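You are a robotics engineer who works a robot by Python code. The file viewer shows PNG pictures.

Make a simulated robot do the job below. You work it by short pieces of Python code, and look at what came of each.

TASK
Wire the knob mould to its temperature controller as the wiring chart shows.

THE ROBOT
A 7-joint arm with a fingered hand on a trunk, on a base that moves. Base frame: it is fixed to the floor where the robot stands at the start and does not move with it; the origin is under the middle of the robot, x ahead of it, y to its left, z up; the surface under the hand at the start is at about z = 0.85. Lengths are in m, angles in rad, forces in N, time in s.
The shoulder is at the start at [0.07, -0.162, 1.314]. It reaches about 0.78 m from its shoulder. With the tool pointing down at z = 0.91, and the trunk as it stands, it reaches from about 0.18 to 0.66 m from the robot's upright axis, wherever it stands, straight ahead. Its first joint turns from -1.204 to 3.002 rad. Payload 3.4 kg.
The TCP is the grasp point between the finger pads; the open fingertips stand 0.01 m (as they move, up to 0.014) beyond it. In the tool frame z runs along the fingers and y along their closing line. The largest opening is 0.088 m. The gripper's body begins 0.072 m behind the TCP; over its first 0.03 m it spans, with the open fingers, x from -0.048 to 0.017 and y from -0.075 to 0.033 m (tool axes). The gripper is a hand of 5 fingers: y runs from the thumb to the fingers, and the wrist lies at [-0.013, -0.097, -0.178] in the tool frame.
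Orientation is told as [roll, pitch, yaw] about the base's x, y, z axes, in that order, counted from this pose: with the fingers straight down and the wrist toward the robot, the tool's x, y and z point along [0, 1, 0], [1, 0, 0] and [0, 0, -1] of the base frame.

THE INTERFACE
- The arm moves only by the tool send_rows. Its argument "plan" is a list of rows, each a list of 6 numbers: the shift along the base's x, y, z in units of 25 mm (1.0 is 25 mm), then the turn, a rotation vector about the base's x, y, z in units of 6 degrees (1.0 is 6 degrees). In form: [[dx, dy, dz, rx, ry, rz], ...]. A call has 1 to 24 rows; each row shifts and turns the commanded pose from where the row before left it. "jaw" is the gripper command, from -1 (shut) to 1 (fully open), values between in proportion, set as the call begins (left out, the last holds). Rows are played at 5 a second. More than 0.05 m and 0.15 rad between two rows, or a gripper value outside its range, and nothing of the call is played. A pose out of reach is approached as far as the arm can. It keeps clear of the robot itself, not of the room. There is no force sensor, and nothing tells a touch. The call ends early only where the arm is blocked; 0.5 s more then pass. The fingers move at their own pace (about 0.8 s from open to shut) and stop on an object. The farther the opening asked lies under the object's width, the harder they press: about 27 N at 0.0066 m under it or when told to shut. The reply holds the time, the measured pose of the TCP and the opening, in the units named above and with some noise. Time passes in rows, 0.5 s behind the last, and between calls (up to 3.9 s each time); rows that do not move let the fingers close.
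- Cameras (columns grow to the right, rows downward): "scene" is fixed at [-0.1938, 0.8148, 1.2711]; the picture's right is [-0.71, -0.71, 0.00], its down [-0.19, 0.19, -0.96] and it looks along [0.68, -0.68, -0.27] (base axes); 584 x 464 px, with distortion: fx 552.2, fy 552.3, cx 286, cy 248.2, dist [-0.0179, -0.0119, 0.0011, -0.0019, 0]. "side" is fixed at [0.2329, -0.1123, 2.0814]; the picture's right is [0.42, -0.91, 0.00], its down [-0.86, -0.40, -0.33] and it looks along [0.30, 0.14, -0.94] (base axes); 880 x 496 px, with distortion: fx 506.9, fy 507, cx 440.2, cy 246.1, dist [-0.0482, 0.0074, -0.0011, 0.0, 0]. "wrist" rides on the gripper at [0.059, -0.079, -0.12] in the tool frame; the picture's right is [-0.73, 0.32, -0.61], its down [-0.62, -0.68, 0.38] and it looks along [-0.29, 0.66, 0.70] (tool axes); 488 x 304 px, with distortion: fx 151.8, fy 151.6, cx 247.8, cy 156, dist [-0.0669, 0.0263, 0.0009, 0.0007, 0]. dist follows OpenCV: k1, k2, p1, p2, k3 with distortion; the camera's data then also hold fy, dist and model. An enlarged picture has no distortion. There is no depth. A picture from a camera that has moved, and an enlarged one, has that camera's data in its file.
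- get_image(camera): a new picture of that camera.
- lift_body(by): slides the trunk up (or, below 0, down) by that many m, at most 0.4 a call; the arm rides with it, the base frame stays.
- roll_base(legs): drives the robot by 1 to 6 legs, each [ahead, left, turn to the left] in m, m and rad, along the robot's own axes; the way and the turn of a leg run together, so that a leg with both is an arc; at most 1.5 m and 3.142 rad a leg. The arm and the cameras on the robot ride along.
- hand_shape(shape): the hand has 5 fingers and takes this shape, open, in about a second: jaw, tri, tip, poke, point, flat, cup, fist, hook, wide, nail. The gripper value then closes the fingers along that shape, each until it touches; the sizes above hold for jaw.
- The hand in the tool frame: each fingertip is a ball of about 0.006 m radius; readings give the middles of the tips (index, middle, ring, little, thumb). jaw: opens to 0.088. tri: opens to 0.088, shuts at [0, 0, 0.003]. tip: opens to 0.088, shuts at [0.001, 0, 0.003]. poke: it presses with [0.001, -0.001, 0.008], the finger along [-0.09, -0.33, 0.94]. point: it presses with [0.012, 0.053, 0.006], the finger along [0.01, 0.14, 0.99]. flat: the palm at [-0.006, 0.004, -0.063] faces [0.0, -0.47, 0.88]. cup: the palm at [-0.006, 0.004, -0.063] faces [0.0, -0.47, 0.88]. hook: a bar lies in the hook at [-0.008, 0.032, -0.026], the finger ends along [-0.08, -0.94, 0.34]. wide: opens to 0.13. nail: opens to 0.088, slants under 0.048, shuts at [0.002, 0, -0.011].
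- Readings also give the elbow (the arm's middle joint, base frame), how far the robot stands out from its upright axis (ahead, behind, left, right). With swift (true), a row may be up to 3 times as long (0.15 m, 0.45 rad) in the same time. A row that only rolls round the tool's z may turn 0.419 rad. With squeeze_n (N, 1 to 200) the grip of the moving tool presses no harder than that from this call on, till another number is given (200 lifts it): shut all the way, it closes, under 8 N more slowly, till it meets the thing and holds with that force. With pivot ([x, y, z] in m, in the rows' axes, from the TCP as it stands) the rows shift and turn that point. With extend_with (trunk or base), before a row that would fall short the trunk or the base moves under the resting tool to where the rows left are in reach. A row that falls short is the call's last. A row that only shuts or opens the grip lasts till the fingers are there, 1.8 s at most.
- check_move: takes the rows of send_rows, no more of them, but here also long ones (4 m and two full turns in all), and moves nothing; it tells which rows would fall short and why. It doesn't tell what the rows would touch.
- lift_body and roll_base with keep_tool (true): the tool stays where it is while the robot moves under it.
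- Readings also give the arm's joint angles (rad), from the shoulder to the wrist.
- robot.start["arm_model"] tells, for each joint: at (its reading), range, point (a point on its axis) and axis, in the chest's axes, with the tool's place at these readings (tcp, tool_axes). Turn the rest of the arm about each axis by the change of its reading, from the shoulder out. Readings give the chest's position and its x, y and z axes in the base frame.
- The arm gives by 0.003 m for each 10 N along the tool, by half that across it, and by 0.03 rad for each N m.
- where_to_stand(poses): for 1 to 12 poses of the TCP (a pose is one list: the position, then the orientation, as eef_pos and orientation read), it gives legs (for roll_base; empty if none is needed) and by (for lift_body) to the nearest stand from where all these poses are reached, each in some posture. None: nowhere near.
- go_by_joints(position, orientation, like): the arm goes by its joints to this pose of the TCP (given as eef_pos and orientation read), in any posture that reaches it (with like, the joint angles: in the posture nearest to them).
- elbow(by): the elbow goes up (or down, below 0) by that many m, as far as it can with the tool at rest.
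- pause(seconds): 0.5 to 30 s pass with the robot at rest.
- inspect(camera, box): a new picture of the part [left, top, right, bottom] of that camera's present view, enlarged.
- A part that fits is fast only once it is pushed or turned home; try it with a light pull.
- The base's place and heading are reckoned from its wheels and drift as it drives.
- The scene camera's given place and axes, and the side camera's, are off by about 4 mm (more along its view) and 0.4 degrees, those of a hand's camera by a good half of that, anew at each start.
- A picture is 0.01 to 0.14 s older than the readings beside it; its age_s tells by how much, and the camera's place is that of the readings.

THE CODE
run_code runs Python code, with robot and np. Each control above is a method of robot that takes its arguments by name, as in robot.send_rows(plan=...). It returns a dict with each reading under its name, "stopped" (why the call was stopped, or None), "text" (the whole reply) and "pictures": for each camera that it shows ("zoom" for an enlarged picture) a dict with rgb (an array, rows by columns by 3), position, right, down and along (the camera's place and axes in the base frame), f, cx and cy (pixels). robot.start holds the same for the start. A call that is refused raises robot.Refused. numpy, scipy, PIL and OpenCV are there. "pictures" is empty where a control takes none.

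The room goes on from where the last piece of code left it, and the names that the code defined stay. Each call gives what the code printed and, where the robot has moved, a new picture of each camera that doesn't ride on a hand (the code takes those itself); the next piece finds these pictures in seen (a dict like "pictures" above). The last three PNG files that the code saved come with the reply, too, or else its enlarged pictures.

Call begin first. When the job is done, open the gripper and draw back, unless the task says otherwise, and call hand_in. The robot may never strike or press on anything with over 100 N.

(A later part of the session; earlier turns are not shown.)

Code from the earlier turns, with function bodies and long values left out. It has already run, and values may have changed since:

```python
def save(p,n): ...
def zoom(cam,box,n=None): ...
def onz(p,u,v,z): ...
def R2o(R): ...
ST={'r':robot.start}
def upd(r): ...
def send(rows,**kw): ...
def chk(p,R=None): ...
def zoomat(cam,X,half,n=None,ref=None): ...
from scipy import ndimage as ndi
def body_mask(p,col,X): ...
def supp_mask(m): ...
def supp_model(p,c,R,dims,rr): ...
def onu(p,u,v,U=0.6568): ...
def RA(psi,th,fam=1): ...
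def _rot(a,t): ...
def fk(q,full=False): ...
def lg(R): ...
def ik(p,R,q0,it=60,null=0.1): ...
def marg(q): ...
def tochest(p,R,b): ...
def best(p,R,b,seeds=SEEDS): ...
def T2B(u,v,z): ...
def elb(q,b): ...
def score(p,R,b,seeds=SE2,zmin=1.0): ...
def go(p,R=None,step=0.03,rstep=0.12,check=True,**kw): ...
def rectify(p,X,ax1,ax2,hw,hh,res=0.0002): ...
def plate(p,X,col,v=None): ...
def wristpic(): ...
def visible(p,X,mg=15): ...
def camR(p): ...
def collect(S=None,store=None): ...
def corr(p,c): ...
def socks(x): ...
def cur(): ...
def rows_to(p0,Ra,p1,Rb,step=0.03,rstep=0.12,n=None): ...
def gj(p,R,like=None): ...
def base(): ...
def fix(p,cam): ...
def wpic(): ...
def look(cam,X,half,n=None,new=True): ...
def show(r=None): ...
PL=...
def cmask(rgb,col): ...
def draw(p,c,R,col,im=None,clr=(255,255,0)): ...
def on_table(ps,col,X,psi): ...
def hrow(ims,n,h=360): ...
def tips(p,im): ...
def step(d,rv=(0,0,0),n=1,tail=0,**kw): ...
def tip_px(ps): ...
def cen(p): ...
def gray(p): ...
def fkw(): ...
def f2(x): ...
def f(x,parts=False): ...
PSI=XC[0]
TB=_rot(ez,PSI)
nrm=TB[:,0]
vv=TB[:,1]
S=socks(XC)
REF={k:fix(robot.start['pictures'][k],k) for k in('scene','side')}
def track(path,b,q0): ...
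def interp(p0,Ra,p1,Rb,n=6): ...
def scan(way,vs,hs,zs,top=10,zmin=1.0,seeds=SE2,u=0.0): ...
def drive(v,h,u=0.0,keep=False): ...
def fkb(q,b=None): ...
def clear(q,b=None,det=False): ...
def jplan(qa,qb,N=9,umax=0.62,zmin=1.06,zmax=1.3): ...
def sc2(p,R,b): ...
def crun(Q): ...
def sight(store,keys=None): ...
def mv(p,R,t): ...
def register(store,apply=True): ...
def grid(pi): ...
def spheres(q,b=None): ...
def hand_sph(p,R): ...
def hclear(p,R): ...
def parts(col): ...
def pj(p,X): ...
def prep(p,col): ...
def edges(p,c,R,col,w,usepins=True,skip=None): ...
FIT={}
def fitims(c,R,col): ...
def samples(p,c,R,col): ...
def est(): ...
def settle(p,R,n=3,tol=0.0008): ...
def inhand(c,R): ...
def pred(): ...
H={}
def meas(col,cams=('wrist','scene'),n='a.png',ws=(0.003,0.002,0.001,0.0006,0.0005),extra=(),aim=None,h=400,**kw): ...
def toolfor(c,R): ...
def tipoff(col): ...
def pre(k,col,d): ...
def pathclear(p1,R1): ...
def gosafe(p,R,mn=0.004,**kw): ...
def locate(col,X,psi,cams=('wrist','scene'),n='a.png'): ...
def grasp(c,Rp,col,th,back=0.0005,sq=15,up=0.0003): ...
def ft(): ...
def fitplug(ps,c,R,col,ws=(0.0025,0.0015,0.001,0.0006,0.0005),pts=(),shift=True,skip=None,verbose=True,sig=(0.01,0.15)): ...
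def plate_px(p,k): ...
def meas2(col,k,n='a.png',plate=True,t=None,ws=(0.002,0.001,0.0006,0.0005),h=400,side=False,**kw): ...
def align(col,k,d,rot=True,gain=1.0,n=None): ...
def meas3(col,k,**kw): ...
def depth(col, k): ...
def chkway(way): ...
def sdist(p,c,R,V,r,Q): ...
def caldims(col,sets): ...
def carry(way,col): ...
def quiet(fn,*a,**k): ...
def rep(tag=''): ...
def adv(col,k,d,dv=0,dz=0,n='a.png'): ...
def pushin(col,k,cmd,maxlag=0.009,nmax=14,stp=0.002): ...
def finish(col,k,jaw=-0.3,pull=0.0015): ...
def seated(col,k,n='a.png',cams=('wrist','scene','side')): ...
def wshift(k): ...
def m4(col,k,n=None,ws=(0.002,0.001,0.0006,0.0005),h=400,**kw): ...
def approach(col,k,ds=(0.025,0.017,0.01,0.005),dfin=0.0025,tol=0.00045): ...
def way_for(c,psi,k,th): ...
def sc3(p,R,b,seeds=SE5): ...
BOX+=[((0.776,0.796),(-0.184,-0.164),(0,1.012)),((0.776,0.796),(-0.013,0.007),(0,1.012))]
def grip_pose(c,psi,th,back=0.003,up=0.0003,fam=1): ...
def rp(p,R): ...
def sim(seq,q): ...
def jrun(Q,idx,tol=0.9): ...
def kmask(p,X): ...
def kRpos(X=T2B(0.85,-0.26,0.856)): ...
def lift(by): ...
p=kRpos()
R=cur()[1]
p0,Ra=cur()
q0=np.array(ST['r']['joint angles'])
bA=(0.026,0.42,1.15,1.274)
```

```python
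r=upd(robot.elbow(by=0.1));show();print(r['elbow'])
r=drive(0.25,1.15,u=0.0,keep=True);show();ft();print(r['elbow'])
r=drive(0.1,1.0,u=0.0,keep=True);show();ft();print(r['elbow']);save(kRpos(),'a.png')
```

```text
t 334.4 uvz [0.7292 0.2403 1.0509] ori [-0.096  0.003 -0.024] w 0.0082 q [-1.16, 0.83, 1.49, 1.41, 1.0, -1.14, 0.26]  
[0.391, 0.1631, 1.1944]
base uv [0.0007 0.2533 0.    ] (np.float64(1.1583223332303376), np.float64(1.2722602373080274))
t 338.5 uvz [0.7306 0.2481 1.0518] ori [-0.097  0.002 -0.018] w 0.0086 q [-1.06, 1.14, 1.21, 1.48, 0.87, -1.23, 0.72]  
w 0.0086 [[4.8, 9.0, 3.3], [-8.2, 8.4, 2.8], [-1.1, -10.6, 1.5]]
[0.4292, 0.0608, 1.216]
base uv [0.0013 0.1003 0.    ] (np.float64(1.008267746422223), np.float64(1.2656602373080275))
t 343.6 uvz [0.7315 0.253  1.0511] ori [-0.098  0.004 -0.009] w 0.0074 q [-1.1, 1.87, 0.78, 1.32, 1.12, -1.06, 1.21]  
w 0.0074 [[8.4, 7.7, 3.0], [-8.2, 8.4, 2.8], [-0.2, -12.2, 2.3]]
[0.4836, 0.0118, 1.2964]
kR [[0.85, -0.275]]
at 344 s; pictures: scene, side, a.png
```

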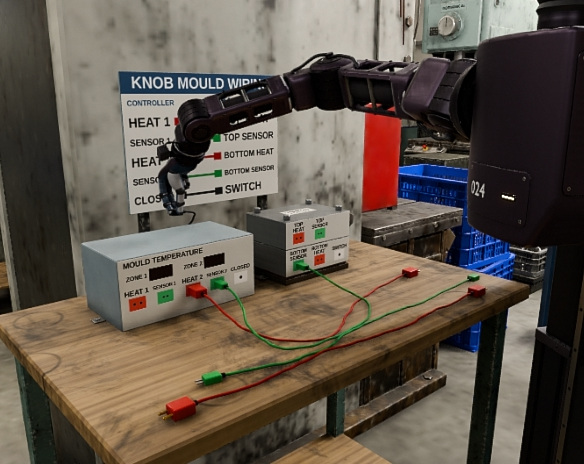

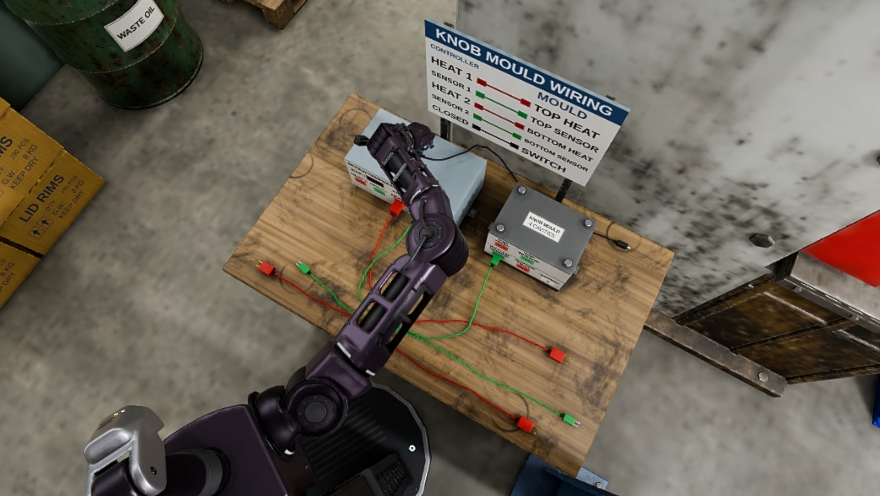

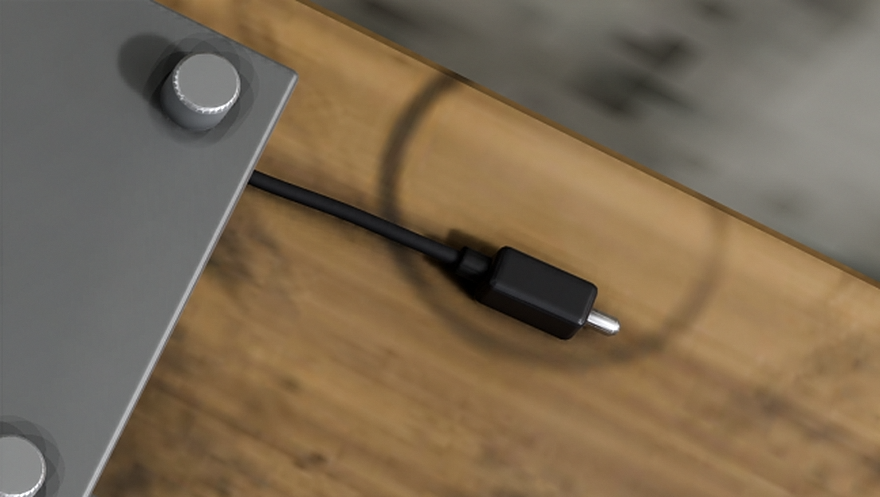

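```python
way=[(T2B(0.66,0.16,1.04),RA(1.9,-.15)),(T2B(0.585,0.11,1.0),RA(2.2,-.15)),(T2B(0.55,0.10,0.93),RA(2.4,-.15)),(T2B(0.55,0.10,0.865),RA(2.4,-.15))]
if chkway(way):
    for p,R in way[:3]:gosafe(p,R,step=0.015,rstep=0.08);show();ft();kRpos()
hrow([look('scene',T2B(0.62,0.08,0.93),90)['rgb'],look('side',T2B(0.72,0.05,0.9),130)['rgb']],'a.png',400)
```

```text
n/leg 6 every row is in reach
t 345.7 uvz [0.6614 0.1621 1.0404] ori [-0.147 -0.009  0.329] w 0.0075 q [-0.79, 1.27, 0.84, 1.83, 0.83, -1.25, 0.73]  
w 0.0075 [[8.4, 7.7, 3.0], [-8.2, 8.4, 2.8], [-0.2, -12.2, 2.3]]
kR [[0.852, -0.28]]
t 347.9 uvz [0.5818 0.1057 0.9989] ori [-0.154  0.008  0.629] w 0.0079 q [-0.91, 0.87, 1.0, 2.1, 0.87, -1.17, 0.28]  
w 0.0079 [[8.4, 7.7, 3.0], [-8.2, 8.4, 2.8], [-0.2, -12.2, 2.3]]
kR [[0.848, -0.277]]
t 349.8 uvz [0.5468 0.1025 0.9298] ori [-0.15  -0.003  0.83 ] w 0.0083 q [-0.89, 0.72, 0.84, 2.07, 0.88, -0.96, -0.01]  
w 0.0083 [[4.8, 9.4, 3.1], [-8.0, 8.3, 2.8], [-0.2, -12.2, 2.3]]
kR [[0.848, -0.28]]
at 350 s; pictures: scene, side, a.png
```

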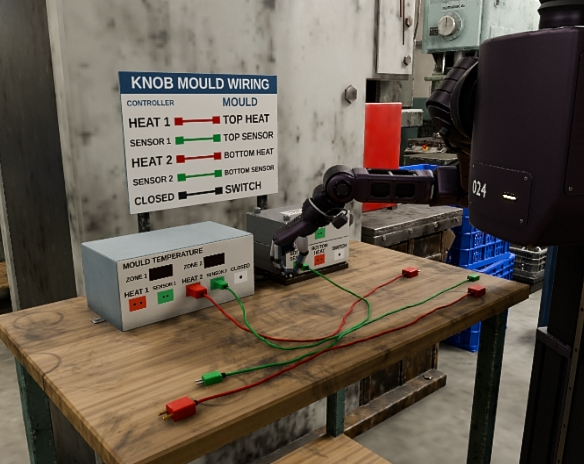

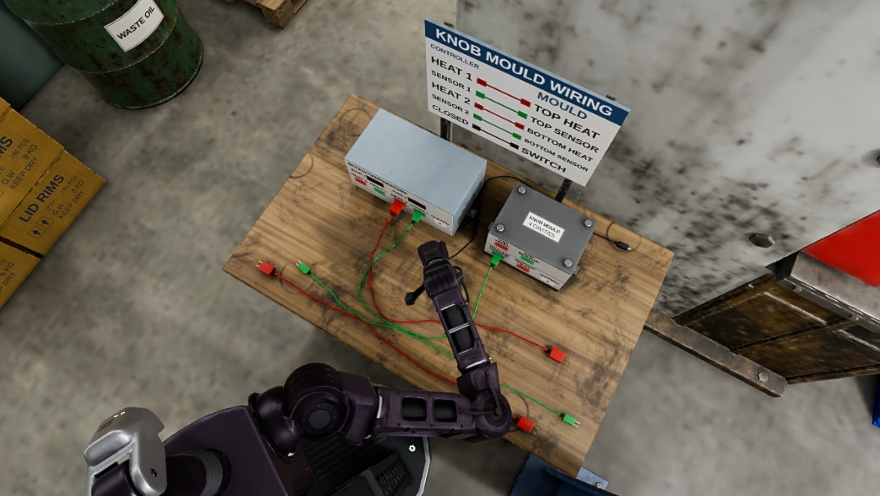

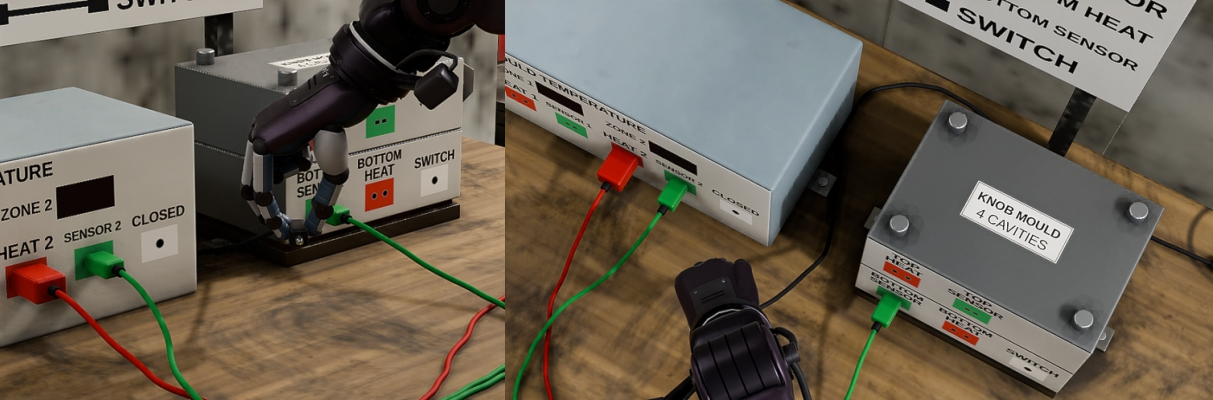

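```python
R=cur()[1];gosafe(T2B(0.545,0.10,0.88),R,step=0.012);gosafe(T2B(0.545,0.10,0.8645),R,step=0.006);show();print(ST['r']['elbow'])
send([[0]*6]*2,jaw=-0.25);step([0,0,0.1],n=5);show()
hrow([look('scene',T2B(0.56,0.08,0.87),60)['rgb'],wpic()['rgb']],'a.png',400)
```

```text
t 352.0 uvz [0.5439 0.0979 0.865 ] ori [-0.149 -0.003  0.83 ] w 0.0069 q [-0.82, 0.66, 0.67, 1.92, 0.8, -0.81, -0.08]  
[0.2653, -0.1595, 1.0911]
t 355.9 uvz [0.5442 0.0962 0.9667] ori [-0.148 -0.002  0.827] w 0.0322 q [-0.87, 0.68, 0.97, 2.14, 0.95, -1.11, -0.06]
at 356 s; pictures: scene, side, a.png
```

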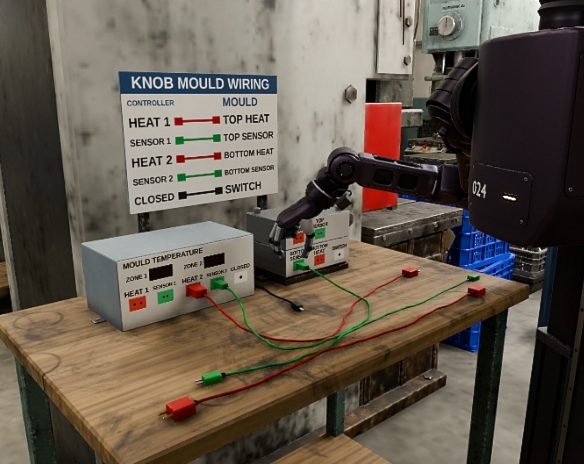

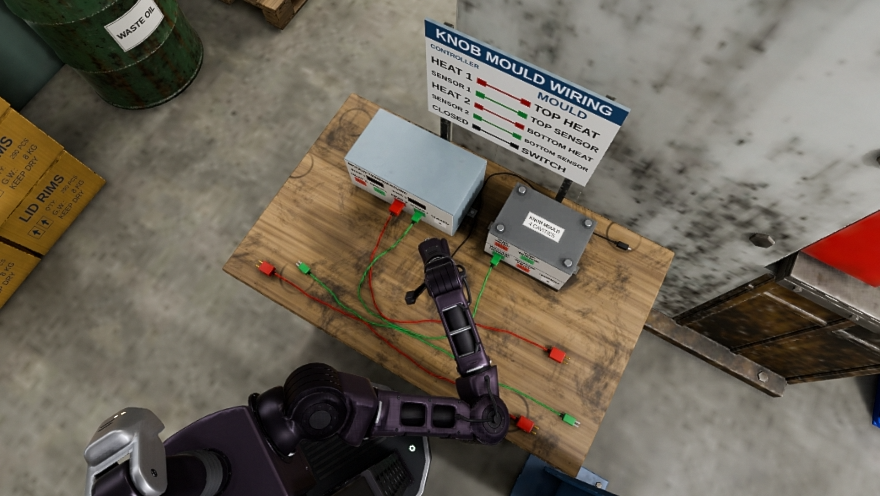

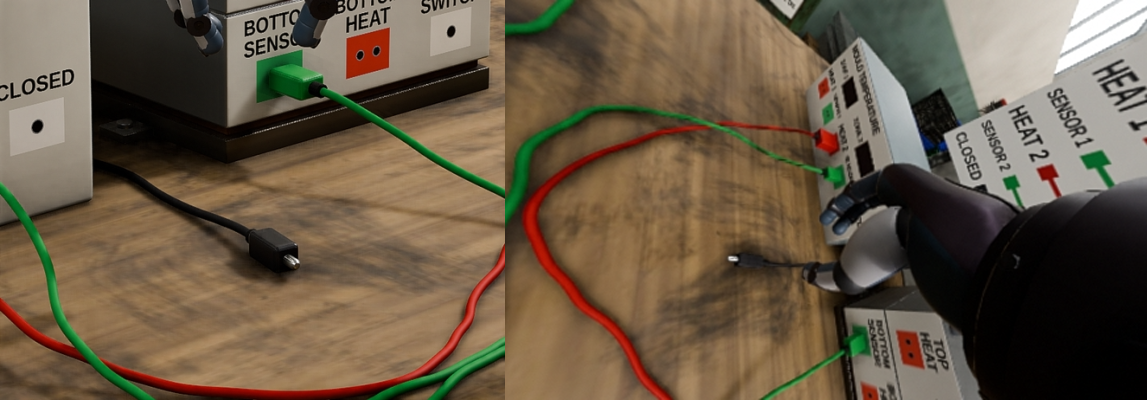

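```python
sd=REF['side'];p=zoom('side',[490,420,640,496],'a.png');p=fix(p,'side')
print('pillar foot',[np.round(TB.T@onz(sd,*q,0.0),2) for q in [(528,457),(607,478),(512,494)]])
c,Rp,psi=locate('r',onz(sd,556,354,0.86),-1.65,cams=('side','scene'),n=None);R1R=(c.copy(),psi)
c,Rp,psi=locate('g',onz(sd,569,418,0.86),-1.65,cams=('side','scene'),n=None);G2R=(c.copy(),psi)
c,Rp,psi=locate('r',onz(sd,526,424,0.86),-1.65,cams=('side','scene'),n=None);R2R=(c.copy(),psi)
SE7=[np.array(s) for s in ([-0.6,1.6,-1.4,1.3,0.5,1.0,-0.8],[0.3,1.4,-2.0,1.3,0.5,1.0,-0.6],[-0.9,1.6,-0.8,1.4,0.2,1.0,-0.6])]
def sc4(p,R,b):
    o=[(m,q) for m,q in best(p,R,b,SE7) if elb(q,b)[2]>1.0 and q[5]>0]
    return o[0] if o else (-1,np.zeros(7))
PG=[grip_pose(*R1R,0.3),grip_pose(*G2R,0.2),grip_pose(*R2R,0.3)];print([hclear(*g).min() for g in PG])
for v in (0.0,-0.1,-0.2):
    for h in (0.7,1.0,1.35):
        out=[]
        for z in (1.25,1.36):
            xy=T2B(0.01,v,0);b=(xy[0],xy[1],h,z);o=[sc4(*g,b) for g in PG];out.append((np.round([a[0] for a in o],2).tolist(),np.round(o[0][1],1).tolist()))
        print(v,h,out)
```

```text
pillar foot [array([ 0.3 , -0.45,  0.  ]), array([ 0.38, -0.74,  0.  ]), array([ 0.15, -0.45,  0.  ])]
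plug uvz [ 0.5121 -0.2594  0.8583] psi -1.63 rms 0.2
plug uvz [ 0.5123 -0.2596  0.8578] rpy [ 0.012 -0.007 -1.558] n [(78, 72), (36, 12)] med 0.081 along 0.0 perp [0. 0. 0.]
plug uvz [ 0.3935 -0.3483  0.8553] psi -1.654 rms 0.14
plug uvz [ 0.3937 -0.3486  0.8552] rpy [ 0.112 -0.03  -1.589] n [(56, 74), (30, 11)] med 0.085 along 0.0 perp [0. 0. 0.]
plug uvz [ 0.3343 -0.264   0.8583] psi -1.664 rms 0.26
plug uvz [ 0.3345 -0.2642  0.8582] rpy [-0.006  0.006 -1.596] n [(78, 72), (33, 8)] med 0.074 along 0.0 perp [0. 0. 0.]
[np.float64(0.01), np.float64(0.049), np.float64(0.047)]
0.0 0.7 [([-1.0, 0.52, 0.45], [0.0, 0.0, 0.0, 0.0, 0.0, 0.0, 0.0]), ([0.1, 0.47, 0.54], [0.8, 1.0, -2.1, 0.6, -0.8, 1.3, 0.2])]
0.0 1.0 [([0.27, 0.66, 0.62], [-0.5, 1.6, -0.9, 1.1, -0.7, 1.1, 0.2]), ([0.15, 0.57, 0.88], [0.3, 1.1, -2.0, 0.5, -0.4, 1.3, -0.0])]
0.0 1.35 [([0.25, 0.37, 0.69], [-0.6, 1.4, -1.6, 0.9, 0.2, 1.2, -0.4]), ([-1.0, 0.25, 0.75], [0.0, 0.0, 0.0, 0.0, 0.0, 0.0, 0.0])]
-0.1 0.7 [([-1.0, 0.48, 0.21], [0.0, 0.0, 0.0, 0.0, 0.0, 0.0, 0.0]), ([0.11, 0.45, 0.46], [1.0, 0.9, -2.2, 0.8, -0.9, 1.3, 0.4])]
-0.1 1.0 [([0.2, 0.76, 0.45], [-0.7, 1.7, -0.4, 1.3, -0.9, 1.2, 0.5]), ([0.23, 0.69, 0.76], [0.6, 1.2, -2.0, 0.8, -0.7, 1.2, 0.3])]
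-0.1 1.35 [([0.38, 0.63, 0.56], [-0.4, 1.6, -1.5, 1.2, -0.1, 1.0, -0.1]), ([0.22, 0.62, 0.87], [-0.1, 1.2, -1.9, 0.6, 0.0, 1.2, -0.1])]
-0.2 0.7 [([0.01, 0.14, 0.15], [1.5, 1.0, -2.3, 1.3, -1.0, 1.4, 0.8]), ([0.06, 0.4, 0.41], [1.0, 0.8, -2.2, 0.7, -0.8, 1.4, 0.6])]
-0.2 1.0 [([0.0, 0.65, 0.41], [0.9, 1.5, -1.7, 1.4, -1.1, 1.4, 0.8]), ([0.19, 0.64, 0.61], [0.8, 1.1, -2.1, 0.9, -0.8, 1.2, 0.5])]
-0.2 1.35 [([0.36, 0.75, 0.44], [-0.4, 1.7, -1.1, 1.3, -0.3, 1.1, 0.3]), ([0.28, 0.78, 0.82], [0.3, 1.3, -1.9, 0.8, -0.3, 1.1, 0.2])]
at 356 s; pictures: a.png
```

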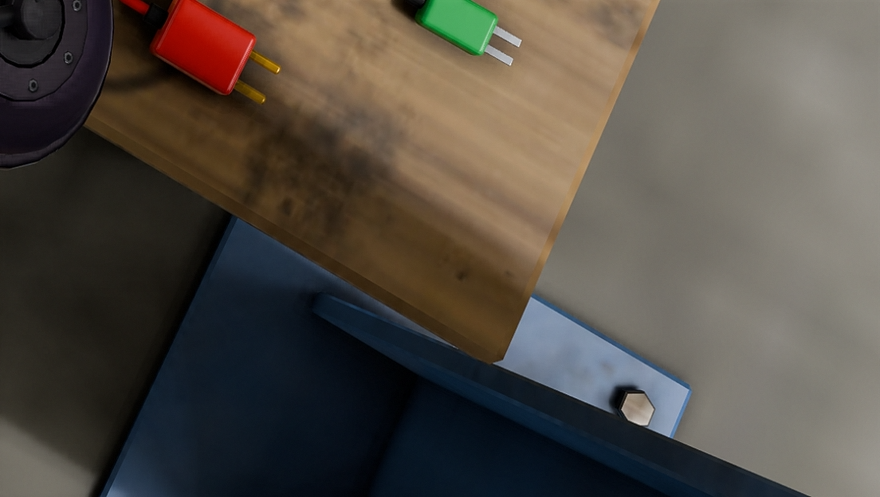

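```python
BOX.append(((-0.05,0.31),(-0.85,-0.48),(0,3)))
r=upd(robot.elbow(by=0.15));print(r['elbow']);lift(0.08);show()
gosafe(T2B(0.54,0.1,1.1),RA(1.7,0.0));show()
drive(-0.03,1.25,u=0.005);show()
qa=np.array(ST['r']['joint angles'])
p=T2B(0.48,-0.15,1.1);R=RA(-0.6,0.3)
qb,e=ik(*tochest(p,R,base()),[-0.5,2.0,-1.4,1.9,-0.2,0.5,-0.6]);print(qb,e)
Q=jplan(qa,qb,N=8,umax=0.58,zmin=1.08,zmax=1.3)
```

```text
[0.2902, -0.1941, 1.1734]
t 358.4 uvz [0.5444 0.0972 1.0469] ori [-0.148 -0.001  0.828] w 0.0322 q [-1.16, 0.82, 0.99, 2.14, 0.95, -0.87, 0.14]  
t 360.0 uvz [0.5401 0.0985 1.1   ] ori [0.001 0.001 0.126] w 0.0322 q [-0.96, 0.83, 1.05, 2.33, 0.72, -1.42, 0.94]  
base uv [ 0.0065 -0.0343  0.    ] (np.float64(1.2463885139072552), np.float64(1.3472602373080276))
t 362.3 uvz [0.5284 0.0926 1.0986] ori [-0.001  0.     0.367] w 0.0322 q [-0.96, 0.83, 1.04, 2.33, 0.72, -1.42, 0.94]  
[-0.757   2.4109 -1.2136  2.2216 -0.943   0.2445  0.0126] 1.3257146717789034e-14
[-0.96  0.83  1.04  2.33  0.72 -1.42  0.94] [0.53 0.09 1.1 ] [ 0.38 -0.21  1.23] 0.188
[-0.89  1.09  0.73  2.22  0.5  -1.22  0.79] [0.54 0.17 1.08] [ 0.43 -0.16  1.25] 0.172
[-0.77  1.42  0.37  2.15  0.31 -1.22  0.65] [0.56 0.22 1.08] [ 0.47 -0.09  1.3 ] 0.171
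[-0.67  1.76 -0.06  2.14  0.15 -1.16  0.53] [0.57 0.22 1.08] [ 0.49 -0.02  1.37] 0.162
[-0.6   2.05 -0.47  2.18 -0.01 -0.98  0.42] [0.58 0.18 1.08] [0.47 0.02 1.44] 0.152
[-0.57  2.26 -0.8   2.22 -0.21 -0.7   0.33] [0.58 0.11 1.08] [0.45 0.04 1.49] 0.153
[-0.57  2.37 -1.04  2.23 -0.44 -0.4   0.23] [0.57 0.03 1.08] [0.43 0.06 1.51] 0.161
[-0.62  2.39 -1.19  2.21 -0.69 -0.08  0.12] [ 0.53 -0.07  1.08] [0.43 0.06 1.51] 0.189
[-0.76  2.41 -1.21  2.22 -0.94  0.24  0.01] [ 0.48 -0.15  1.1 ] [0.43 0.09 1.5 ] 0.237
at 362 s; pictures: scene, side
```

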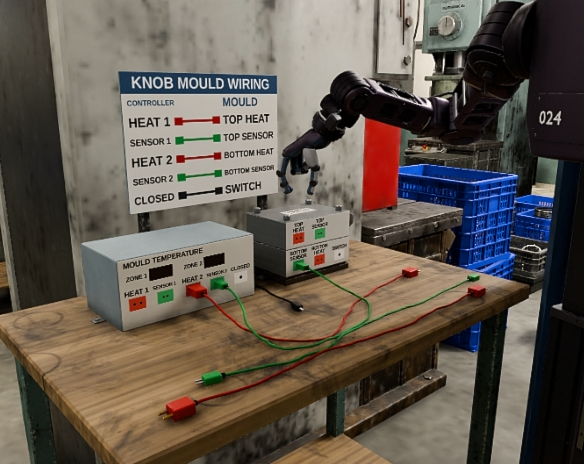

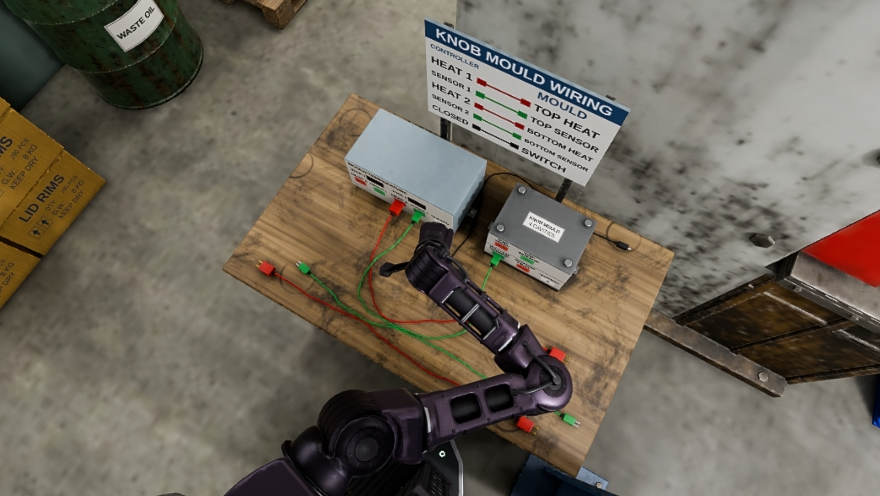

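```python
ok=jrun(Q,[2,4,6,8])
if ok:
    lift(-0.08);st=[]
    for p,R in [(T2B(0.5,-0.12,0.97),RA(0.0,0.35)),(T2B(0.52,-0.2,0.96),RA(-0.1,0.3)),(T2B(0.5,-0.03,0.98),RA(0.2,0.35))]:
        gosafe(p,R);show();sight(st,['h1','s1','th','ts','bh'])
    register(st,apply=len(st)>=4);save(REF['wrist'],'a.png')
```

```text
t 363.9 uvz [0.5591 0.2162 1.0779] ori [-0.721  0.04   1.194] w 0.0322 q [-0.7, 1.37, 0.33, 2.16, 0.3, -1.24, 0.59]  
t 366.2 uvz [0.5794 0.1797 1.0797] ori [-1.195  0.822  1.834] w 0.0322 q [-0.51, 2.01, -0.51, 2.2, 0.02, -0.98, 0.34]  
t 367.6 uvz [0.5652 0.0274 1.0746] ori [ 0.138  0.986 -2.736] w 0.0322 q [-0.55, 2.35, -1.04, 2.24, -0.37, -0.4, 0.14]  
t 368.9 uvz [ 0.4793 -0.148   1.0993] ori [ 0.3   -0.002 -2.169] w 0.0322 q [-0.79, 2.43, -1.21, 2.24, -0.91, 0.22, -0.01]  
t 372.2 uvz [ 0.4995 -0.1211  0.9674] ori [ 0.347  0.002 -1.566] w 0.0322 q [-1.16, 2.38, -0.94, 2.34, 0.17, -0.55, -1.33]  
[('ts', 722), ('bh', 731)]
t 373.8 uvz [ 0.5235 -0.1984  0.9627] ori [ 0.299  0.001 -1.675] w 0.0322 q [-0.9, 2.14, -1.21, 2.13, 0.22, -0.39, -1.61]  
[]
t 375.6 uvz [ 0.4998 -0.03    0.9789] ori [ 0.344 -0.003 -1.367] w 0.0322 q [-0.77, 2.35, -0.78, 2.41, 0.78, -0.8, -2.13]  
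[('th', 737), ('bh', 723)]
drift uvz [-0.009  -0.0008  0.001 ] yaw 0.0099 rms 0.56 4
at 376 s; pictures: scene, side, a.png
```

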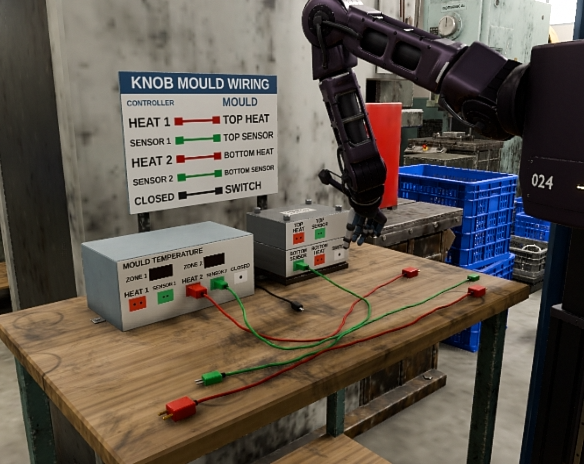

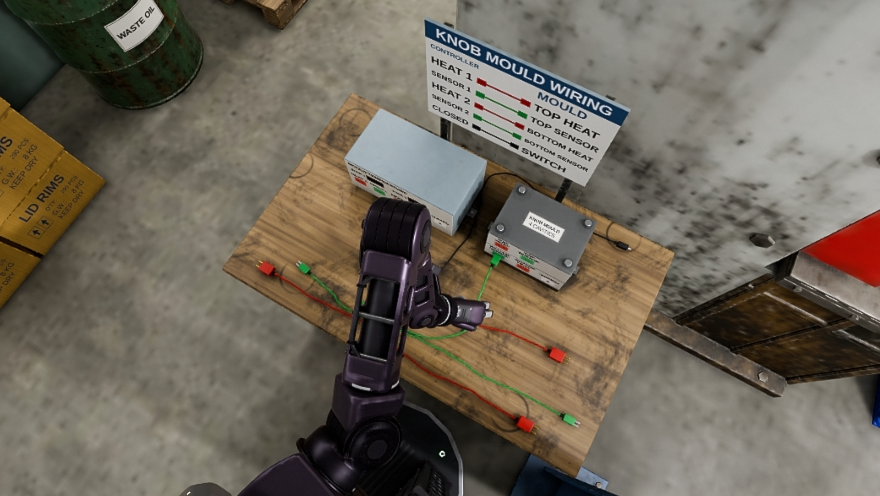

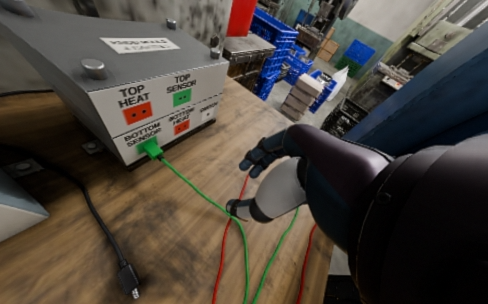

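```python
st=[];sight(st,['h1','s1','th','ts','bh'])
gosafe(T2B(0.52,-0.15,0.97),RA(-0.1,0.3));sight(st,['th','ts','bh']);register(st,apply=len(st)>=4)
c,psi=R1R;pg,Rg=grip_pose(c,psi,0.28,0.002);print(hclear(pg,Rg))
way=[(T2B(0.5,-0.23,0.96),RA(-0.9,0.28)),(pg+[0,0,0.04],Rg),(pg,Rg),(T2B(0.5,-0.22,0.91),RA(-1.0,0.3)),(T2B(0.55,-0.12,0.91),RA(PSI,0.32)),(S['bh']-0.017*nrm,RA(PSI,0.32))]
if chkway(way):
    gosafe(*way[0]);show()
    gosafe(pg+[0,0,0.04],Rg,jaw=0.05);show()
    q=np.array(ST['r']['joint angles']);print(clear(q,det=True),clear(ik(*tochest(pg,Rg,base()),q,10,0)[0],det=True))
    c,Rp,psi=locate('r',c,psi);save(look('scene',cur()[0]+[0.05,0,0.1],70),'b.png')
```

```text
[('th', 824), ('ts', 783), ('bh', 803)]
[('ts', 811), ('bh', 819)]
drift uvz [ 0.0008 -0.001  -0.0013] yaw -0.0063 rms 0.54 5
[0.011 0.032 0.072 0.048 0.083]
n/leg 4 every row is in reach
t 379.3 uvz [ 0.4977 -0.2304  0.9566] ori [ 0.274  -0.005  -2.4694] w 0.0322 q [-1.13, 2.13, -1.16, 1.81, 0.28, 0.42, -1.0]  
t 381.2 uvz [ 0.5126 -0.2577  0.9036] ori [ 0.282  -0.007   3.0746] w 0.0452 q [-1.04, 1.66, -0.99, 1.09, 0.04, 1.11, -0.27]  
(np.float64(0.03315604302583802), (np.int64(3), np.int64(9))) (np.float64(0.005722127675326177), (np.int64(2), np.int64(9)))
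plug uvz [ 0.5136 -0.2632  0.8583] psi -1.608 rms 2.3
plug uvz [ 0.5142 -0.2621  0.8566] rpy [ 0.011  0.007 -1.537] n [(60, 72), (38, 10)] med 0.085 along 0.5 perp [ 1.2  1.1 -0.4]
at 381 s; pictures: scene, side, a.png, b.png
```

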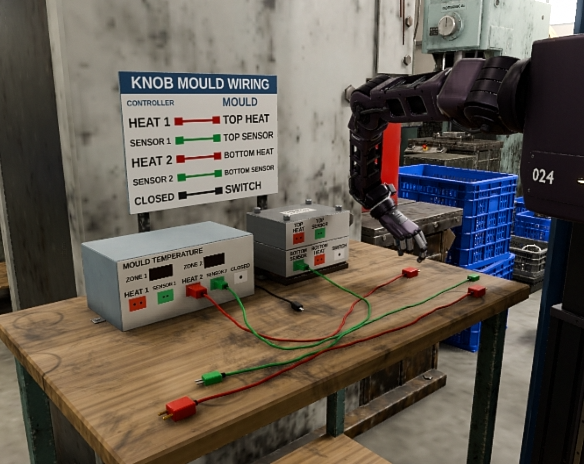

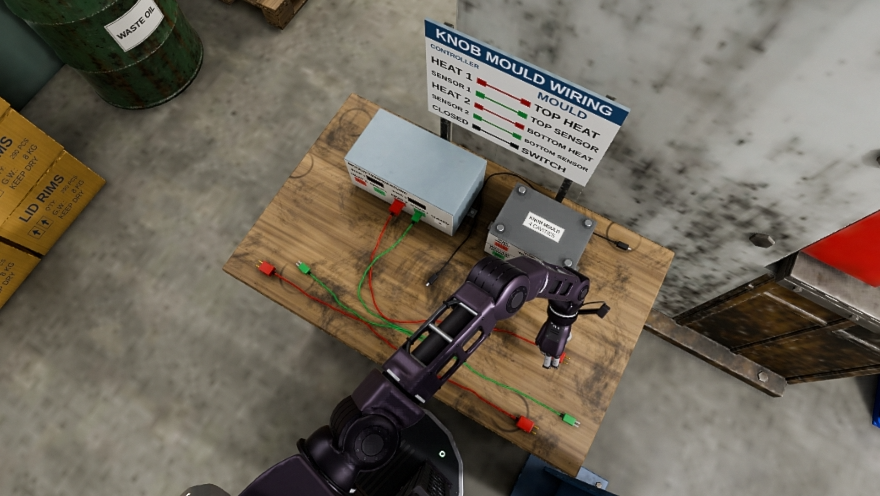

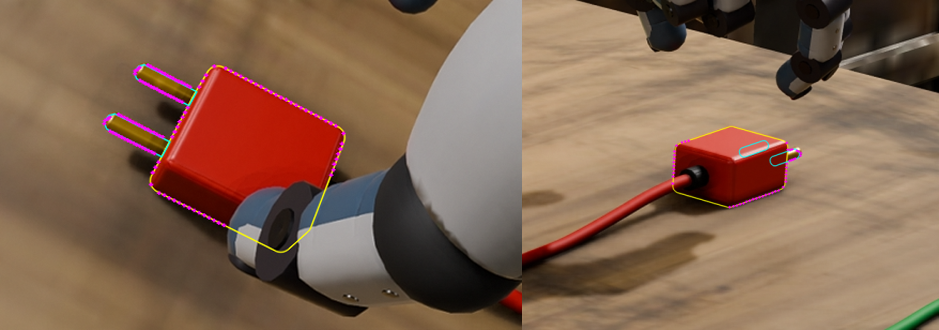

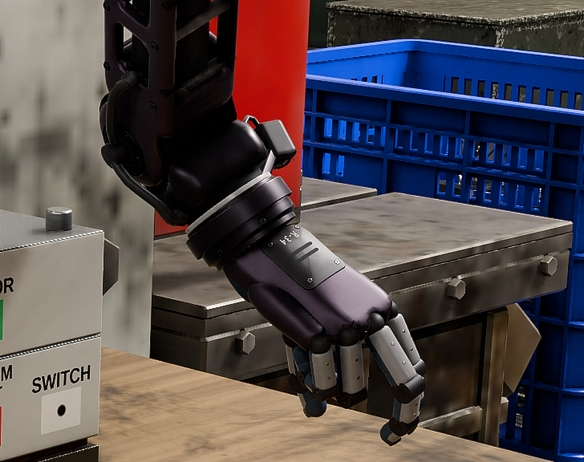

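```python
FIT['sh']=FIT['sh']*2
grasp(c,Rp,'r',0.28,back=0.0015,sq=18,up=0.0008)
step([0,0,0.012],n=3,tail=2);ft();upd(robot.pause(seconds=2));ft();meas('r',h=330)
```

```text
clear [0.012 0.033 0.072 0.048 0.084]
settle err [ 1.1  0.7 -0.1]
t 385.6 uvz [ 0.513  -0.2596  0.8629] ori [0.279  0.003  3.0946] w 0.0452 q [-0.94, 1.53, -0.9, 0.98, -0.19, 1.11, -0.15]  
in hand [ 0.7 -1.1  6.8] [-3.133 -0.286 -0.003]
0.0182 [[0.0081, 0.0146, 0.0041], [-0.0075, 0.0157, 0.0026], [0.0006, -0.0172, 0.003]]
w 0.0174 [[8.1, 14.6, 4.1], [-7.5, 15.7, 2.6], [0.6, -17.2, 3.0]]
w 0.0171 [[8.1, 14.6, 4.1], [-7.5, 15.7, 2.6], [0.6, -17.2, 3.0]]
plug uvz [ 0.5157 -0.2618  0.8691] rpy [-0.001 -0.011 -1.493] n [(51, 72), (37, 1)] med 0.073 along -1.2 perp [ 0.3  0.3 -0.1]
in hand [ 0.5 -0.5  5.1] [-3.132 -0.267 -0.049]
at 391 s; pictures: scene, side, a.png
```

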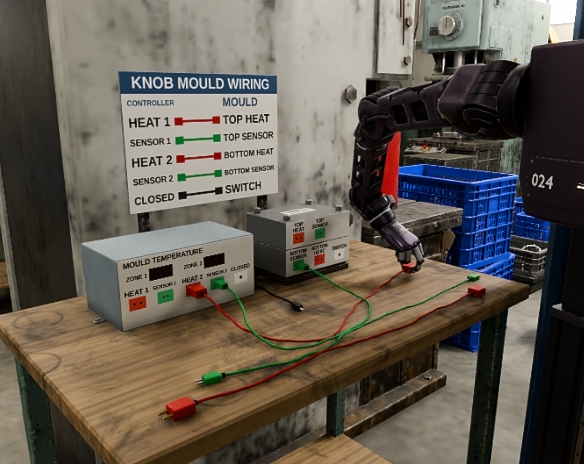

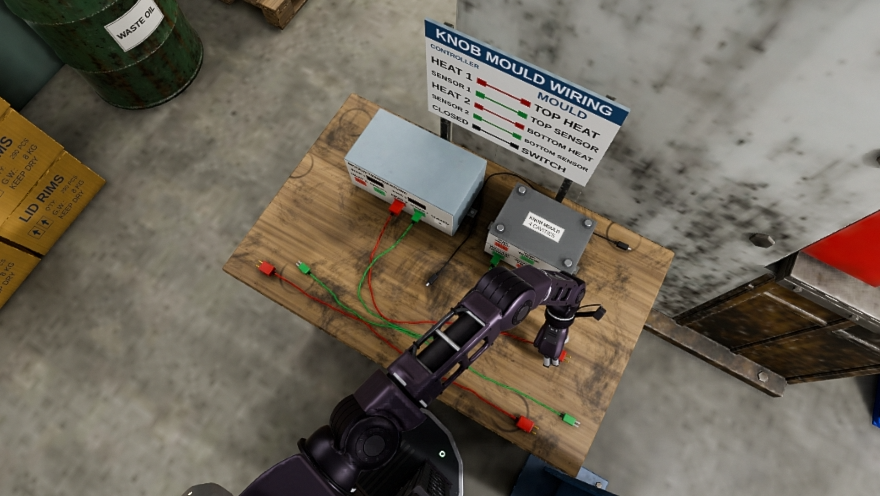

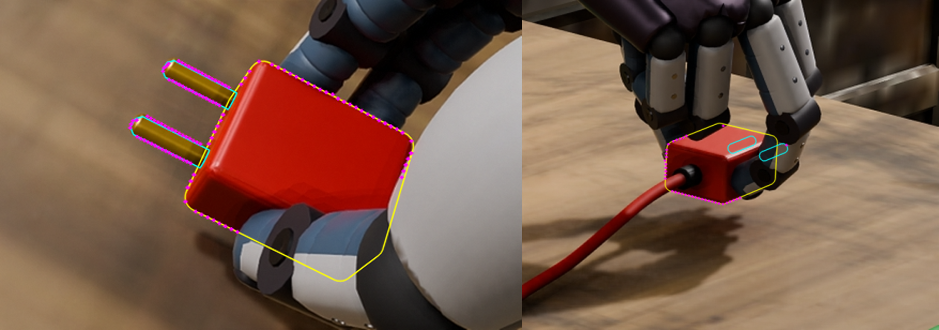

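```python
print('final',hclear(*toolfor(pre('bh','r',-0.014),TB)),'3mm',hclear(*toolfor(pre('bh','r',0.003),TB)))
ok=carry([(T2B(0.5,-0.24,0.91),-1.3),(T2B(0.51,-0.19,0.915),-0.7),(T2B(0.55,-0.12,0.905),PSI)],'r')
if ok:
    meas('r',n=None);carry([(pre('bh','r',0.035),PSI)],'r');TS=[];m4('r','bh',n='a.png');print(hclear(*toolfor(pre('bh','r',-0.014),TB)))
```

```text
final [0.054 0.035 0.023 0.021 0.005] 3mm [0.067 0.05  0.04  0.038 0.009]
t 392.3 uvz [ 0.4987 -0.2392  0.9148] ori [ 0.265   0.     -2.9144] w 0.0171 q [-0.95, 1.83, -1.09, 1.42, -0.04, 0.8, -0.42]  
w 0.0171 [[8.1, 14.6, 4.1], [-7.5, 15.7, 2.6], [0.8, -17.7, 3.3]]
t 394.6 uvz [ 0.5066 -0.1888  0.9214] ori [ 0.261   0.004  -2.3184] w 0.0171 q [-0.93, 2.05, -1.02, 1.82, -0.68, 0.37, -0.16]  
w 0.0171 [[8.1, 14.6, 4.1], [-7.5, 15.7, 2.6], [0.8, -17.7, 3.3]]
t 397.5 uvz [ 0.5488 -0.1214  0.9101] ori [ 0.276   0.008  -1.6934] w 0.0173 q [-1.04, 2.14, -0.82, 1.93, -2.0, 0.37, 0.76]  
w 0.0173 [[6.7, 15.3, 3.9], [-5.5, 14.9, 2.7], [0.8, -17.7, 3.3]]
plug uvz [ 0.5532 -0.1193  0.9042] rpy [ 0.014  0.025 -0.013] n [(48, 72), (63, 19)] med 0.063 along -1.2 perp [ 0.  0. -0.]
in hand [ 2.5 -2.3  6.9] [-3.126 -0.301 -0.033]
t 398.8 uvz [ 0.5848 -0.0901  0.8958] ori [ 0.298  -0.001  -1.6854] w 0.0173 q [-1.07, 2.11, -0.68, 1.77, -1.68, 0.47, 0.42]  
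w 0.0173 [[6.7, 15.3, 3.9], [-6.5, 15.5, 2.6], [-0.7, -18.2, 3.4]]
 tip [-35.67   2.9   -0.97] rot [0.004 0.003 0.003] hand [ 1.5 -1.4  5.5] n [(49, 72), (59, 18)] t [ 0.4  0.4 -0.1] perp [ 0.5  0.7 -0.5]
[0.058 0.039 0.028 0.024 0.005]
at 399 s; pictures: scene, side, a.png
```

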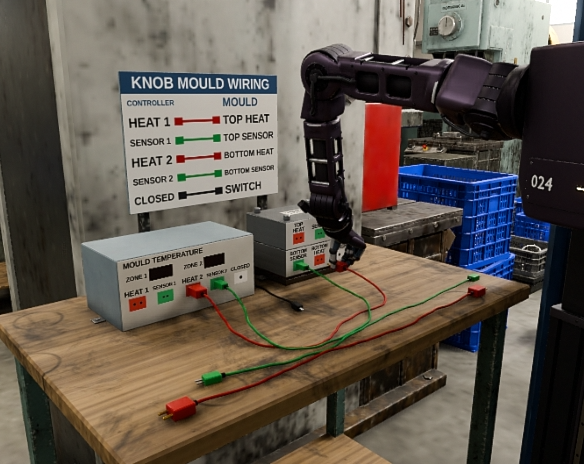

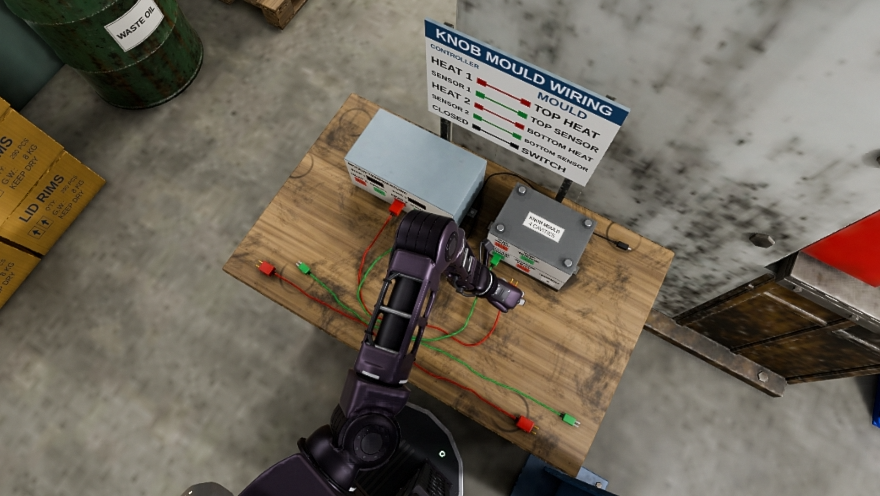

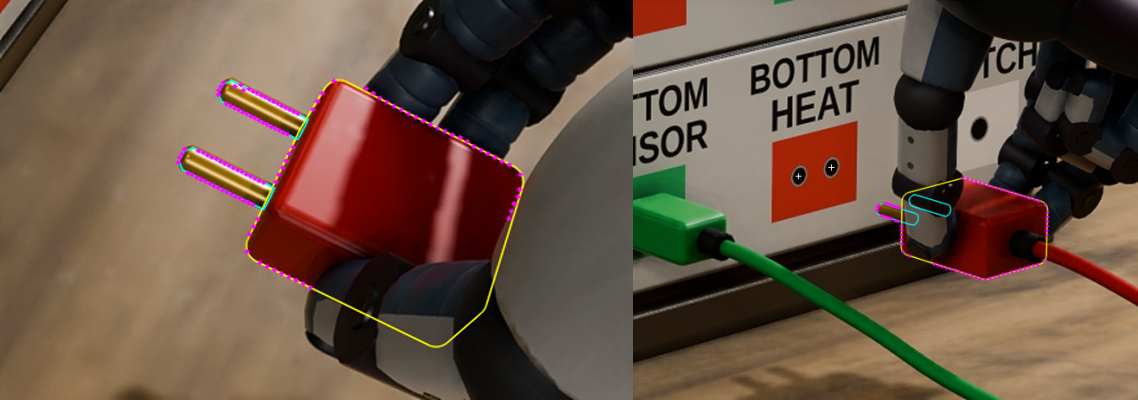

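```python
approach('r','bh',ds=(0.024,0.014,0.007),dfin=0.003,tol=0.0006)
p,R=cur();hrow([look('scene',p+R@[0.06,-0.085,-0.12],25)['rgb'],look('side',p+R@[0.06,-0.085,-0.12],35)['rgb']],'b.png',330)
```

```text
tip [-23.95  -1.87  -0.15] rot [-0.008 -0.009  0.011] hand [ 0.9 -0.6  5.8] n [(48, 72), (59, 19)] t [ 0.3  0.3 -0.1] perp [ 0.3  0.5 -0.3]
 tip [-14.89   0.1   -0.06] rot [-0.006 -0.001 -0.   ] hand [ 1.4 -2.3  6.5] n [(49, 72), (61, 18)] t [ 0.4  0.3 -0.1] perp [ 0.3  0.5 -0.3]
 tip [-6.05 -0.96 -0.5 ] rot [-0.005 -0.    -0.004] hand [-0.3 -1.2  5.8] n [(50, 72), (56, 15)] t [ 0.9  0.5 -0.2] perp [ 0.3  0.4 -0.3]
 tip [-3.65 -1.56  0.19] rot [ 0.021 -0.002 -0.042] hand [-0.1 -2.   5.1] n [(45, 70), (58, 8)] t [ 2.  -0.8  0.6] perp [ 0.4  0.6 -0.4]
 tip [-2.81  0.38  0.55] rot [ 0.018  0.001 -0.022] hand [ 2.1 -2.6  6.3] n [(51, 72), (56, 11)] t [ 0.6 -0.3  0.2] perp [ 0.4  0.5 -0.4]
at 404 s; pictures: scene, side, a.png, b.png
```

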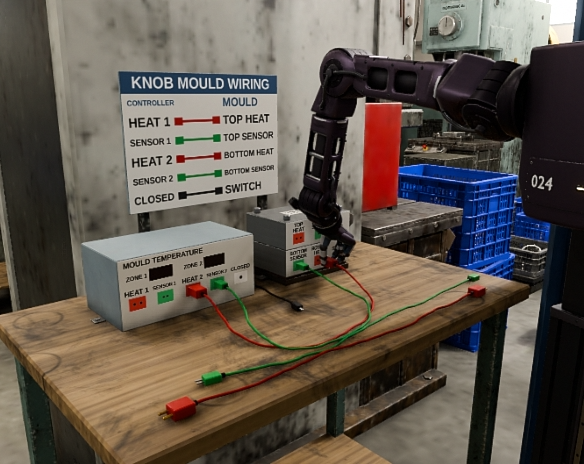

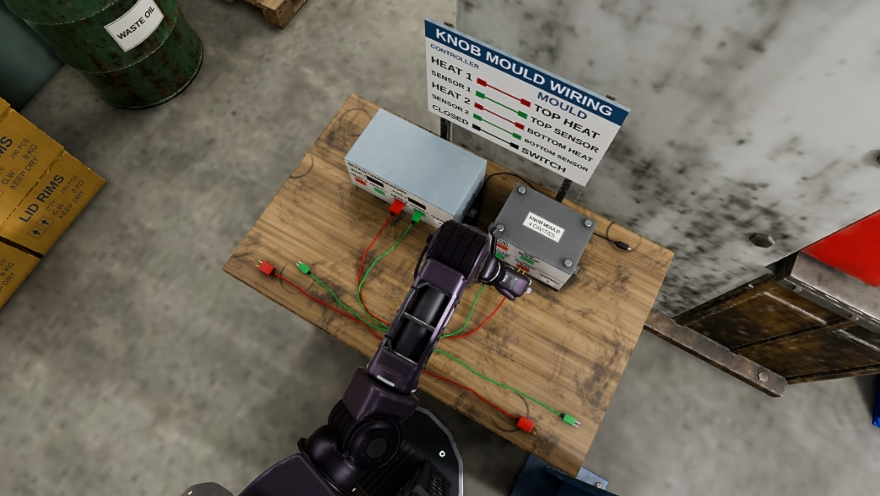

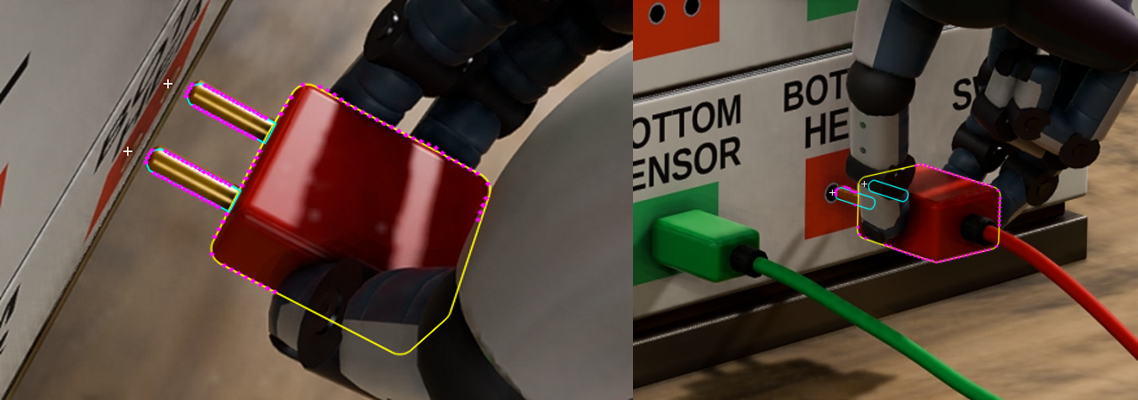

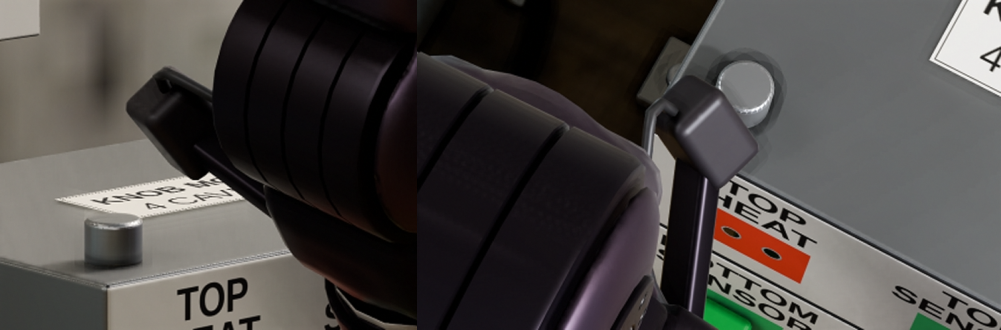

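```python
def insert(col,k,jaw,lag1=0.0065,lag2=0.0125):
    e=H['e'].copy();step(TB@np.array([-e[0],-0.6*e[1],-0.6*e[2]]),tail=2);H['e'][0]=0.0
    d=pushin(col,k,0.0,maxlag=lag1)
    L=PL[col]['pl']
    if d<L-0.0075:print('STALLED EARLY');save(look('wrist',S[k]-0.015*nrm,46),'b.png');return False
    if d<L-0.0003:d=pushin(col,k,H['cmd'],maxlag=lag2)
    if d>L-0.0006:finish(col,k,jaw=jaw);return True
    print('NOT HOME');return False
insert('r','bh',-0.12)
```

```text
cmd 2.0 depth 0.68 tcp [-33.6   1.    5.8] fy [ 15.2  15.4 -16.4]
cmd 4.0 depth 2.3 tcp [-31.6  -0.5   5. ] fy [ 15.2  15.9 -16.4]
cmd 6.0 depth 4.07 tcp [-29.3  -0.8   4.7] fy [ 15.2  15.9 -17.6]
cmd 8.0 depth 5.13 tcp [-29.4  -0.9   4.9] fy [ 15.2  15.9 -17.6]
cmd 10.0 depth 7.49 tcp [-26.7  -1.3   5.9] fy [ 15.2  15.9 -17.6]
cmd 12.0 depth 8.25 tcp [-26.7  -1.    5. ] fy [ 15.2  15.9 -17.6]
cmd 14.0 depth 8.88 tcp [-24.6  -1.9   6.3] fy [ 15.2  15.9 -17. ]
cmd 16.0 depth 8.98 tcp [-22.8  -1.3   5.2] fy [ 15.2  15.9 -17. ]
cmd 18.0 depth 9.86 tcp [-22.7  -1.4   6.2] fy [ 15.   15.9 -17. ]
cmd 20.0 depth 14.28 tcp [-18.9  -0.7   5.6] fy [ 15.   15.9 -17. ]
push 21.5 14.42
after light pull 14.72 [-0.0204 -0.0003  0.004 ]
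t 419.6 uvz [ 0.5567 -0.0938  0.9418] ori [ 0.299  -0.006  -1.6814] w 0.0389 q [-0.72, 2.15, -0.91, 1.98, -1.83, 0.58, 0.5]  
bh gap/offset mm [ 0.23  0.73 -0.08] rot [ 0.02   0.001 -0.003] [66, 51, 59]
at 420 s; pictures: scene, side, a.png
```

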